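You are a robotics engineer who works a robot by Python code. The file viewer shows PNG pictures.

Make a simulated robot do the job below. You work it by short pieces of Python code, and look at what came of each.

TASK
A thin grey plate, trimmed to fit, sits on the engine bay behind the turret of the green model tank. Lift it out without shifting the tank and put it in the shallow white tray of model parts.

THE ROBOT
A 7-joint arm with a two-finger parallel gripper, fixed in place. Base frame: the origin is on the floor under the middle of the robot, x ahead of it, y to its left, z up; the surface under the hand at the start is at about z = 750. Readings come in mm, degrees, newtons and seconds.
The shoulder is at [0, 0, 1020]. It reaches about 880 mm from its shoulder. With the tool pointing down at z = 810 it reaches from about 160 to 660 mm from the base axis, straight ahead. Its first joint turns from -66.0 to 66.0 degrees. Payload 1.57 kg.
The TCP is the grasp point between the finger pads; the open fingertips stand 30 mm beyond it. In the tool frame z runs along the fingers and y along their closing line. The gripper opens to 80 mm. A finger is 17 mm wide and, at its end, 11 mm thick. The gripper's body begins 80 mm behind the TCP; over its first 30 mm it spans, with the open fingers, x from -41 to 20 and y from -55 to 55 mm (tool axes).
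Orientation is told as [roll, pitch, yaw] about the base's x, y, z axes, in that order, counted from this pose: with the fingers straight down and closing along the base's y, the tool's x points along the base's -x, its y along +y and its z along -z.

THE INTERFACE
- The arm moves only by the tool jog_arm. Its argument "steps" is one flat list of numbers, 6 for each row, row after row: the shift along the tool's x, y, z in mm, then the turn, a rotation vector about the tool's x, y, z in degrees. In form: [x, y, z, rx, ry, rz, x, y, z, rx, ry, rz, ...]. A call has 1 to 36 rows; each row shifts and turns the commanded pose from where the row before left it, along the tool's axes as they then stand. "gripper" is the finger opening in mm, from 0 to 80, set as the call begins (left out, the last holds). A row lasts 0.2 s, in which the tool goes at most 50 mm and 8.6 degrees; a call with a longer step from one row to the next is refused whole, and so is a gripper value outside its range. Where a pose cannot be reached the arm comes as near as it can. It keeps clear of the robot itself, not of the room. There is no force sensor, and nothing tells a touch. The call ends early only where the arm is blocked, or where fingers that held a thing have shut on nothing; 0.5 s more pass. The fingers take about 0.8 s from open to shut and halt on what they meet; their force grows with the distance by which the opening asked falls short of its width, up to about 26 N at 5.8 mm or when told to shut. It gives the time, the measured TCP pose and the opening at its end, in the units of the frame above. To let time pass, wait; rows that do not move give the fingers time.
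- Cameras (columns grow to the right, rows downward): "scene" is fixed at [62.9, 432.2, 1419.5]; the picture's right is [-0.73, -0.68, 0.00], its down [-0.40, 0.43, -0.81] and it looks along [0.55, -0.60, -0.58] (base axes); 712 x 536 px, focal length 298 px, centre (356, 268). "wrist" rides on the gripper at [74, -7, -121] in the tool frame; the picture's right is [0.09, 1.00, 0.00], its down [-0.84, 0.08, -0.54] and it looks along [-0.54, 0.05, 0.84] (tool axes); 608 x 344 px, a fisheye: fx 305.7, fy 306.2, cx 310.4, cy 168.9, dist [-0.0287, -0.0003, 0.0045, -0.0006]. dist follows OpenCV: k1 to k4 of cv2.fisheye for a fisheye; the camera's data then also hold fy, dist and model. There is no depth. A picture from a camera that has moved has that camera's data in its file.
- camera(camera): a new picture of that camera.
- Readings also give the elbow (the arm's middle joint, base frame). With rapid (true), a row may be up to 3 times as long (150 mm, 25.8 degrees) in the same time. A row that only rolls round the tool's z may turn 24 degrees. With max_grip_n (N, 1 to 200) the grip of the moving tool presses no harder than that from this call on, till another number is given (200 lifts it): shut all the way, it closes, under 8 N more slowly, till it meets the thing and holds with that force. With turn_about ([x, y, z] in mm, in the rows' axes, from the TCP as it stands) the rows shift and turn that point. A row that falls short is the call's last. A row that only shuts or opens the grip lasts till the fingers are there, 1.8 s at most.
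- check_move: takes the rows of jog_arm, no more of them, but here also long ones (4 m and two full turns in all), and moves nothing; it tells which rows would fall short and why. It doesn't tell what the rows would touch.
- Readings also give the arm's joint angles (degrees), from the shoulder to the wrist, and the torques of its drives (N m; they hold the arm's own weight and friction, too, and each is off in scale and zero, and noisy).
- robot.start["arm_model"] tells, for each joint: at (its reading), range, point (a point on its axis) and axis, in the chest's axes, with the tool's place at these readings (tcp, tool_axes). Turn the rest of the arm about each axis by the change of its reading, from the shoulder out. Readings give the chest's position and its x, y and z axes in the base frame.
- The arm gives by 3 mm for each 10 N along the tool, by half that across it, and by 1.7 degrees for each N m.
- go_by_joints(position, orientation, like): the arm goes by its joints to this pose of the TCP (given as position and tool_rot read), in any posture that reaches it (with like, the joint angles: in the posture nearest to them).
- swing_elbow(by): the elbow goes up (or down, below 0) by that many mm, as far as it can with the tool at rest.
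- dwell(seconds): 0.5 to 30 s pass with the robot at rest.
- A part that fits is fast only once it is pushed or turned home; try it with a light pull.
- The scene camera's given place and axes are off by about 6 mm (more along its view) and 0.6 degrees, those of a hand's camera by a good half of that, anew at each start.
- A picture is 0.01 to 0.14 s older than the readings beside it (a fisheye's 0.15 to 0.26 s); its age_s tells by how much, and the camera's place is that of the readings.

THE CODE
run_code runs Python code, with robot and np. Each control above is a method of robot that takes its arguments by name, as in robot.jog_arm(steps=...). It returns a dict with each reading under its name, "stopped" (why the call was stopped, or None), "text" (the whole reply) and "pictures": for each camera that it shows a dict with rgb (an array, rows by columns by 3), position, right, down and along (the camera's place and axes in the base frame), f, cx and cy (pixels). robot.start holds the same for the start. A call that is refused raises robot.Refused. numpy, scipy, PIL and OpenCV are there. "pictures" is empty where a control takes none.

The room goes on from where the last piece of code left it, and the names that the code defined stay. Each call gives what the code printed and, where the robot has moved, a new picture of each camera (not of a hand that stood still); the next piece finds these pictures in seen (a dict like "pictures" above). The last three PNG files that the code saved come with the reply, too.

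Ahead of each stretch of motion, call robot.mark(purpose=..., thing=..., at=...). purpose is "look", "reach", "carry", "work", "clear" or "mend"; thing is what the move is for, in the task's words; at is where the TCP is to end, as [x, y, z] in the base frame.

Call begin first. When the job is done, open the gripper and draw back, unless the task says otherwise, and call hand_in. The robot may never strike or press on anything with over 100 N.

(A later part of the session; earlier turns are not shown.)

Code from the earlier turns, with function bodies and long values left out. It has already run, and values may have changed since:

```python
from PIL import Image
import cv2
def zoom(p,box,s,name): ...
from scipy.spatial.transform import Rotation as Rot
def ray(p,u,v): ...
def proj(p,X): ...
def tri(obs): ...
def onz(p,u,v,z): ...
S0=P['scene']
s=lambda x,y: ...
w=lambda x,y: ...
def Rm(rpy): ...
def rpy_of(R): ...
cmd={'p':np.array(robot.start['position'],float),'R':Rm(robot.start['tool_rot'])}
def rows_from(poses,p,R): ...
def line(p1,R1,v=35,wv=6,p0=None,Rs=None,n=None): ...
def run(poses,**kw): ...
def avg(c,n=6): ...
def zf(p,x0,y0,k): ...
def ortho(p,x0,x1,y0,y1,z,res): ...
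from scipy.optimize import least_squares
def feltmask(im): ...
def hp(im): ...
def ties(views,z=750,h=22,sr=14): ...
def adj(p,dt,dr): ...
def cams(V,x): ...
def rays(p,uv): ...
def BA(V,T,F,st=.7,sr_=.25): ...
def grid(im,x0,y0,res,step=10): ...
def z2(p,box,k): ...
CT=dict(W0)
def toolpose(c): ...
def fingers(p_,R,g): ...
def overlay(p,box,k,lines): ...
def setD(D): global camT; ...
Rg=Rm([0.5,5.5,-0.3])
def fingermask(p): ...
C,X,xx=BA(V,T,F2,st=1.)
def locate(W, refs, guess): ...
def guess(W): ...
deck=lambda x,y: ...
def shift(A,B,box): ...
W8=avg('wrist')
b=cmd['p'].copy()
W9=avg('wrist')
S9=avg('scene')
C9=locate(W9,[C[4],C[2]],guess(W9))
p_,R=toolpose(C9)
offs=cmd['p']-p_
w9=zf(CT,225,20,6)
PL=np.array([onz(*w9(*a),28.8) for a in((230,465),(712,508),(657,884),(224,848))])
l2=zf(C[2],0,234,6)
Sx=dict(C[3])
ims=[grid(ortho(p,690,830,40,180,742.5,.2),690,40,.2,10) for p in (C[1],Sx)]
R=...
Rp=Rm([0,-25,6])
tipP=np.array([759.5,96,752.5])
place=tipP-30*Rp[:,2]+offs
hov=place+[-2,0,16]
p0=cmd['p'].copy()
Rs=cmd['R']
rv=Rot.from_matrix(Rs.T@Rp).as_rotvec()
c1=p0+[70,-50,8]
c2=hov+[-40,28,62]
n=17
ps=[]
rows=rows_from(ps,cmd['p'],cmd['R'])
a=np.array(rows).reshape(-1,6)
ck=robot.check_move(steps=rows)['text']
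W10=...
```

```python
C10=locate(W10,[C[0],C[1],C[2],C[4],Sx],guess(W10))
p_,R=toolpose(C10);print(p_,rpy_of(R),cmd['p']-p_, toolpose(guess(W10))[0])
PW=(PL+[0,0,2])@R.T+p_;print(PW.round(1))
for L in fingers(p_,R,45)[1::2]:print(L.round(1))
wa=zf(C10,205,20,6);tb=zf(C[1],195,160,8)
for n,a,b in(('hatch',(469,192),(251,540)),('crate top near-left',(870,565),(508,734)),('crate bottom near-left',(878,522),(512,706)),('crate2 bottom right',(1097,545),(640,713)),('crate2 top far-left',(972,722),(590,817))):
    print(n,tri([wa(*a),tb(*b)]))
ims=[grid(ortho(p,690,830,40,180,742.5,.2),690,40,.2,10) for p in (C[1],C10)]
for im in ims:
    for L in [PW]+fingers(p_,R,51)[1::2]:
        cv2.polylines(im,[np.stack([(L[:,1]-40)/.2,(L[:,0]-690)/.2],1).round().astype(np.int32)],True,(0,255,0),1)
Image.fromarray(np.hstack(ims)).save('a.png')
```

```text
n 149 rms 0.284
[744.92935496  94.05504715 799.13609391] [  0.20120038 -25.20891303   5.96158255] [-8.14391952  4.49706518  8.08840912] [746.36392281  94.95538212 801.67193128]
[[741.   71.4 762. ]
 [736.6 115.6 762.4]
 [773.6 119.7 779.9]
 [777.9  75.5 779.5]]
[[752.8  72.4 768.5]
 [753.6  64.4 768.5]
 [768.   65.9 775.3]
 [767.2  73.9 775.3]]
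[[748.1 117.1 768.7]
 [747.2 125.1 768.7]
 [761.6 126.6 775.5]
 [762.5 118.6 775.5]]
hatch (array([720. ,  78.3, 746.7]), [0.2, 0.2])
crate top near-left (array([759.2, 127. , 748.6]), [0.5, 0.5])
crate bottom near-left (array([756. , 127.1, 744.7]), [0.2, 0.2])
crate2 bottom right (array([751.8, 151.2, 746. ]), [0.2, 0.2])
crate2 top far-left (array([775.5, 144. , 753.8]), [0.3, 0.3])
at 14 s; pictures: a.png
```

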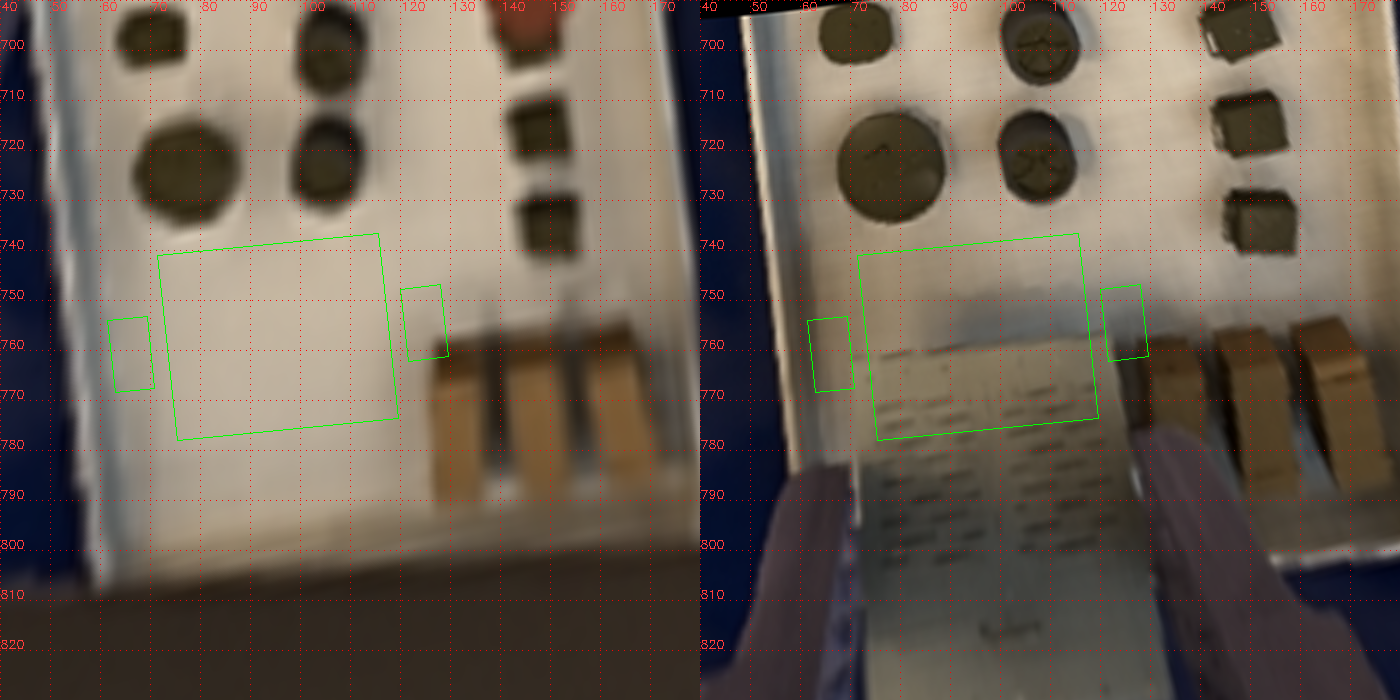

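```python
def locate2(W,refs,g):
    c=dict(g);c['rgb']=W['rgb'];zt=750+xx[6]
    for sr in (8,4,4):
        Xs=[];U=[];ID=[]
        for k,ref in enumerate(refs):
            for t in ties([c,ref],zt,h=18,sr=sr):
                d={o[0]:o[1:] for o in t}; o,dd=ray(ref,*d[1]);Xs.append(o+dd*(zt-o[2])/dd[2]);U.append(d[0]);ID.append(k)
        Xs=np.array(Xs);U=np.array(U);ID=np.array(ID)
        o=least_squares(lambda e:(proj(adj(c,e[:3],e[3:]),Xs)-U).ravel(),np.zeros(6),loss='cauchy',f_scale=.2)
        c=adj(c,o.x[:3],o.x[3:])
    e=o.fun.reshape(-1,2);print([(int((ID==k).sum()),np.median(np.abs(e[ID==k])).round(2)) for k in range(len(refs)) if (ID==k).any()]);return c
for refs in ([Sx],[C[0],C[1],C[2],C[4],C9],[C[0],C[1],C[2],C[4],C9,Sx]):
    C10=locate2(W10,refs,C10);p_,R=toolpose(C10);print(p_.round(1),rpy_of(R).round(2),((PL+[0,0,2])@R.T+p_)[:2].round(1))
sa=zf(dict(C[3]),230,260,10);wa=zf(C10,205,20,6)
print(tri([wa(469,192),sa(504,459)]),tri([tb(251,540),sa(504,459)]))
ims=[grid(ortho(p,620,760,30,170,742.5,.25),620,30,.25,10) for p in (C[1],C9,C10)]
Image.fromarray(np.hstack(ims)).save('a.png')
```

```text
[(78, np.float64(0.2))]
[745.   94.1 799.1] [  0.18 -25.24   5.97] [[741.1  71.5 762. ]
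 [736.7 115.7 762.3]]
[(56, np.float64(0.14)), (5, np.float64(0.13)), (18, np.float64(0.1)), (11, np.float64(0.21)), (10, np.float64(0.16))]
[744.9  94.2 799.1] [  0.18 -25.28   5.95] [[740.9  71.6 762. ]
 [736.6 115.8 762.3]]
[(56, np.float64(0.13)), (5, np.float64(0.13)), (18, np.float64(0.11)), (11, np.float64(0.2)), (10, np.float64(0.16)), (78, np.float64(0.19))]
[744.9  94.2 799.1] [  0.17 -25.27   5.95] [[741.   71.6 762. ]
 [736.7 115.7 762.3]]
(array([719.5,  78.5, 748. ]), [0.5, 0.5]) (array([719.6,  78.6, 747.9]), [0.4, 0.4])
at 14 s; pictures: a.png
```

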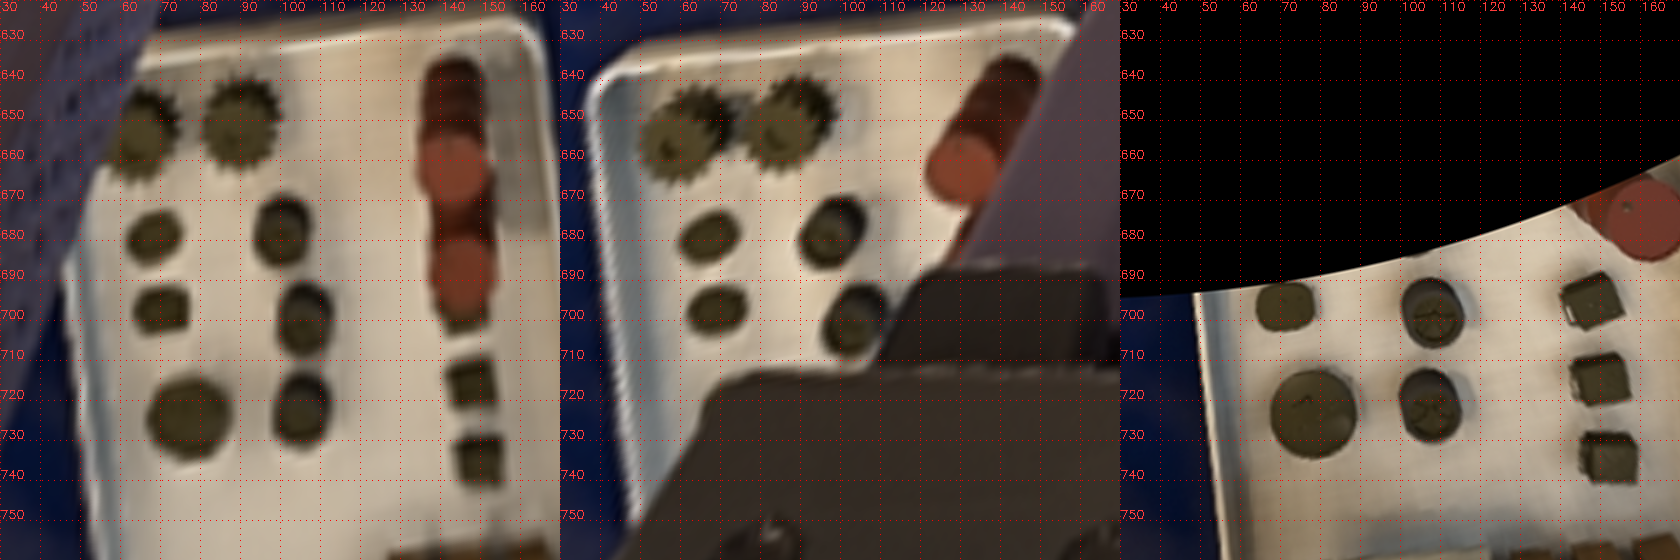

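```python
goal=cmd['p']+[-2.5,-0.3,-18.5]
robot.mark(purpose='carry',thing='thin grey plate',at=[float(v) for v in goal])
r=run(line(goal,Rp,n=6))
W11=avg('wrist')
zoom(W11,(205,20,405,200),6,'a.png')
C11=locate2(W11,[C10],guess(W11));p_,R=toolpose(C11);print(p_.round(1),rpy_of(R).round(2),((PL+[0,0,2])@R.T+p_).round(1))
```

```text
{'t': 15.4, 'stopped': None, 'position': [733.6, 97.4, 788.4], 'tool_rot': [-0.1, -25.4, 6.0], 'finger_gap': 43.7, 'joint angles': [-7.8, 75.7, 4.4, 31.6, -1.2, 43.0, 2.6], 'joint torques': [-0.2, -13.04, -9.92, -3.74, 0.17, -0.07, -0.01]}
[(75, np.float64(0.07))]
[745.   93.1 782.2] [ 1.000e-02 -2.566e+01  6.040e+00] [[741.3  70.4 745.1]
 [737.  114.5 745.3]
 [773.8 118.6 763.1]
 [778.2  74.5 762.9]]
at 15 s; pictures: scene, wrist, a.png
```

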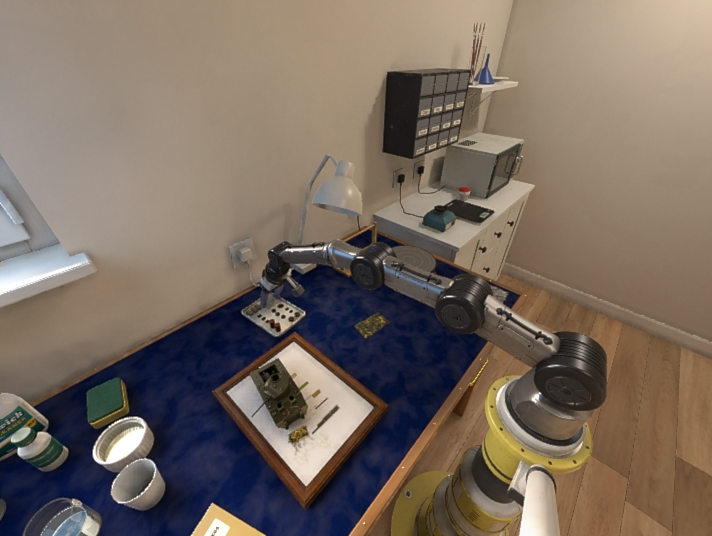

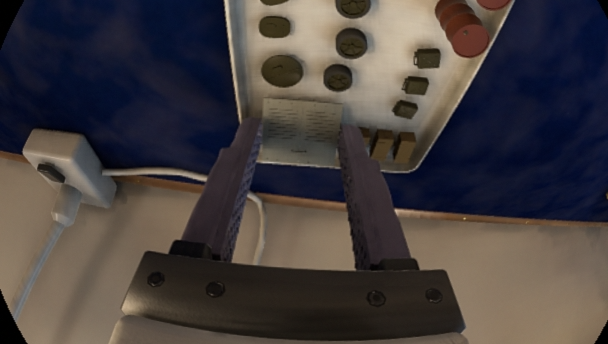

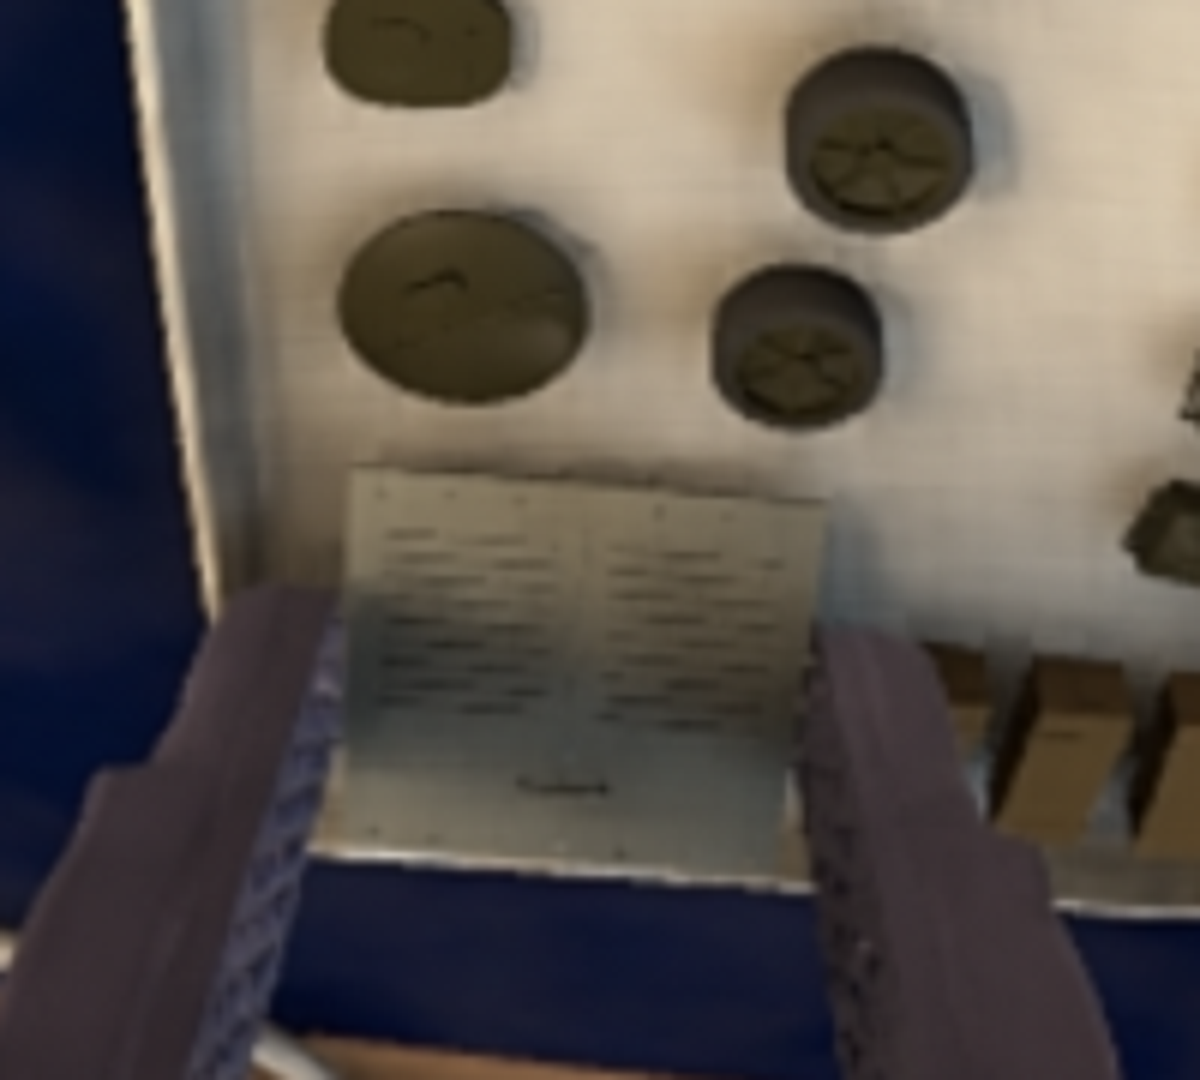

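```python
b=cmd['p'].copy(); end=b+[-62,-5,95]
robot.mark(purpose='clear',thing='thin grey plate',at=[float(v) for v in end])
r=run([(b,Rp),(b+[-1,0,3],Rp),(b+[-4,-.3,11],Rp),(b+[-10,-1,24],Rp)],gripper=49.5)
r=run(line(end,Rp,v=28),gripper=80)
W12=avg('wrist');S12=avg('scene')
zoom(W12,(205,0,425,150),5,'a.png')
box=(205,280,395,510)
d=dict(S12);d['rgb']=np.clip(128+2*(S12['rgb'].astype(int)-S0['rgb']),0,255).astype(np.uint8)
Image.fromarray(np.hstack([z2(p,box,3) for p in (S0,S12,d)])).save('b.png')
print('tank',shift(S0,S12,(250,385,312,432)),'tray',shift(S0,S12,(262,312,310,338)),'frame',shift(S0,S12,(290,380,390,505)))
```

```text
{'t': 16.9, 'stopped': None, 'position': [724.2, 97.5, 810.8], 'tool_rot': [0.0, -25.4, 6.0], 'finger_gap': 49.8, 'joint angles': [-7.9, 68.8, 7.3, 37.8, -1.3, 40.7, 2.7], 'joint torques': [0.7, -13.98, -11.34, -4.34, -0.01, -0.26, -0.05]}
{'t': 18.3, 'stopped': None, 'position': [671.7, 92.8, 882.5], 'tool_rot': [0.1, -24.9, 5.9], 'finger_gap': 79.3, 'joint angles': [-8.1, 49.2, 14.0, 55.7, -1.4, 36.2, 3.1], 'joint torques': [0.17, -12.58, -10.72, -4.35, -0.03, -0.3, 0.01]}
tank [ 0.   -0.03] tray [ 0.36 -0.42] frame [ 0.   -0.02]
at 18 s; pictures: scene, wrist, a.png, b.png
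```

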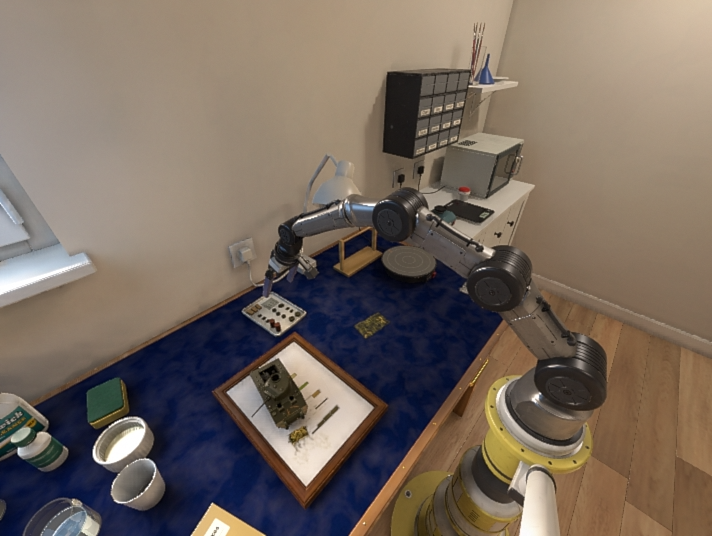

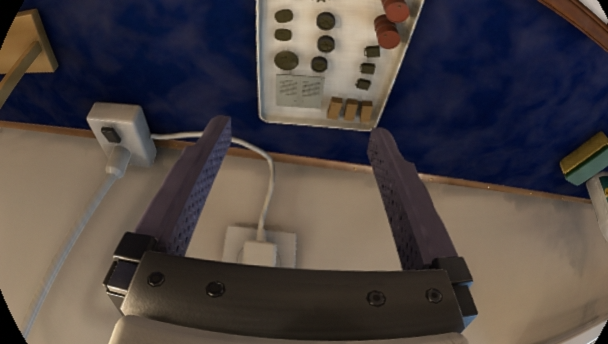

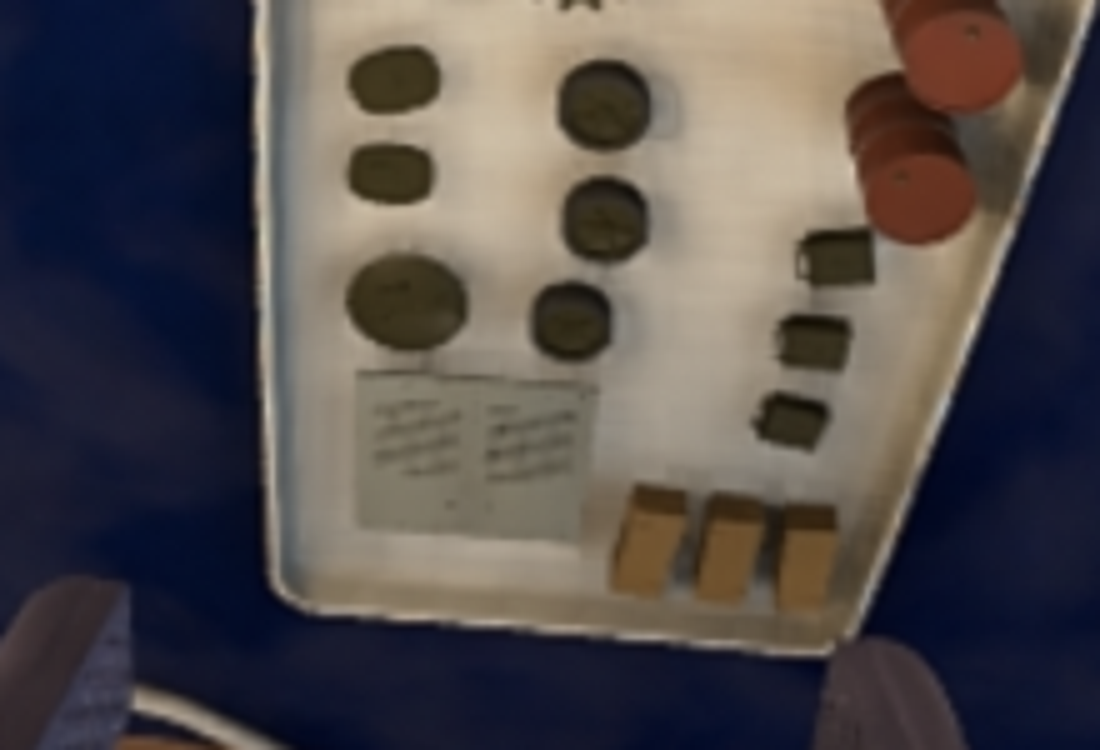

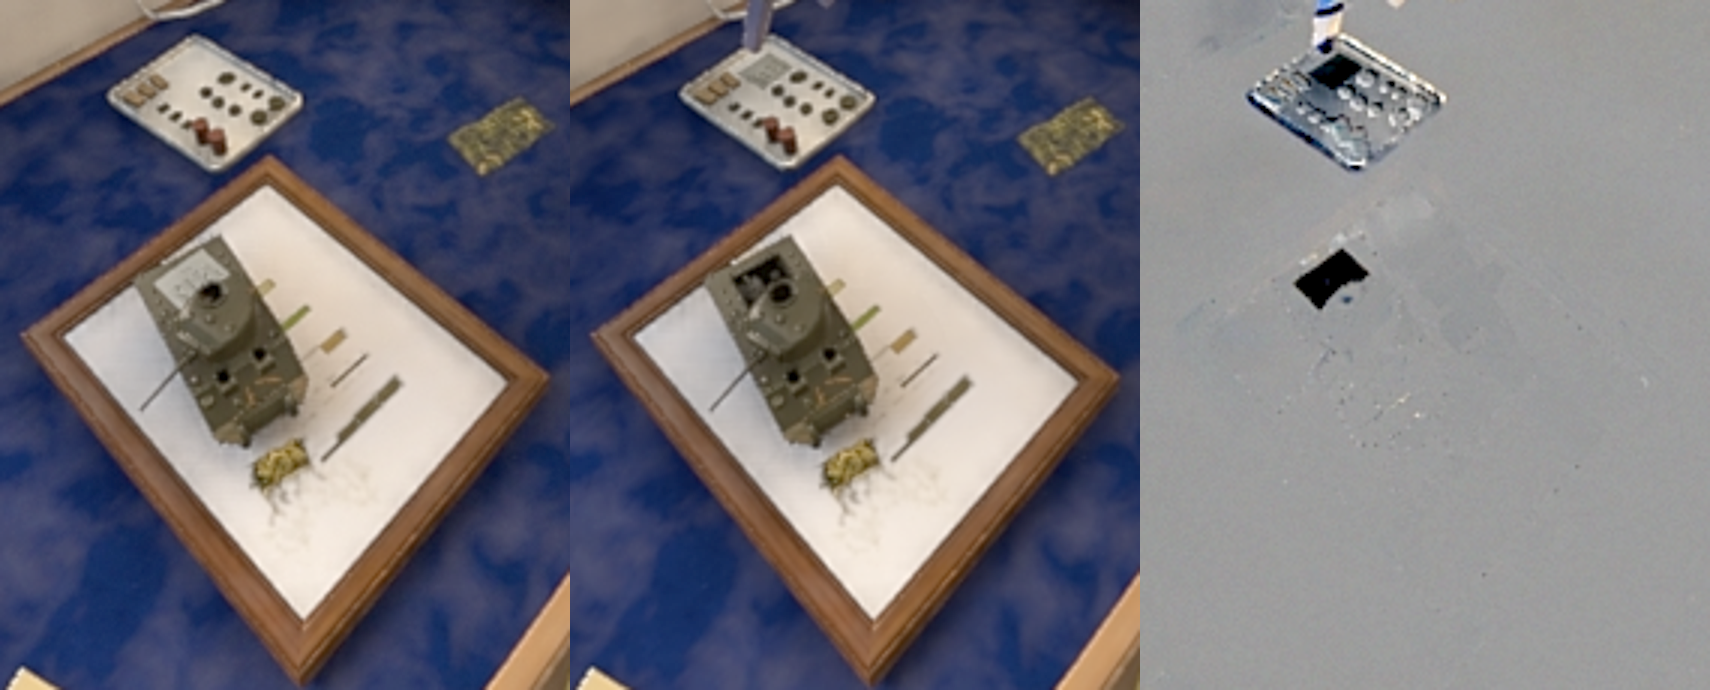

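Request:
hand_in()

```text
Handed in.
```

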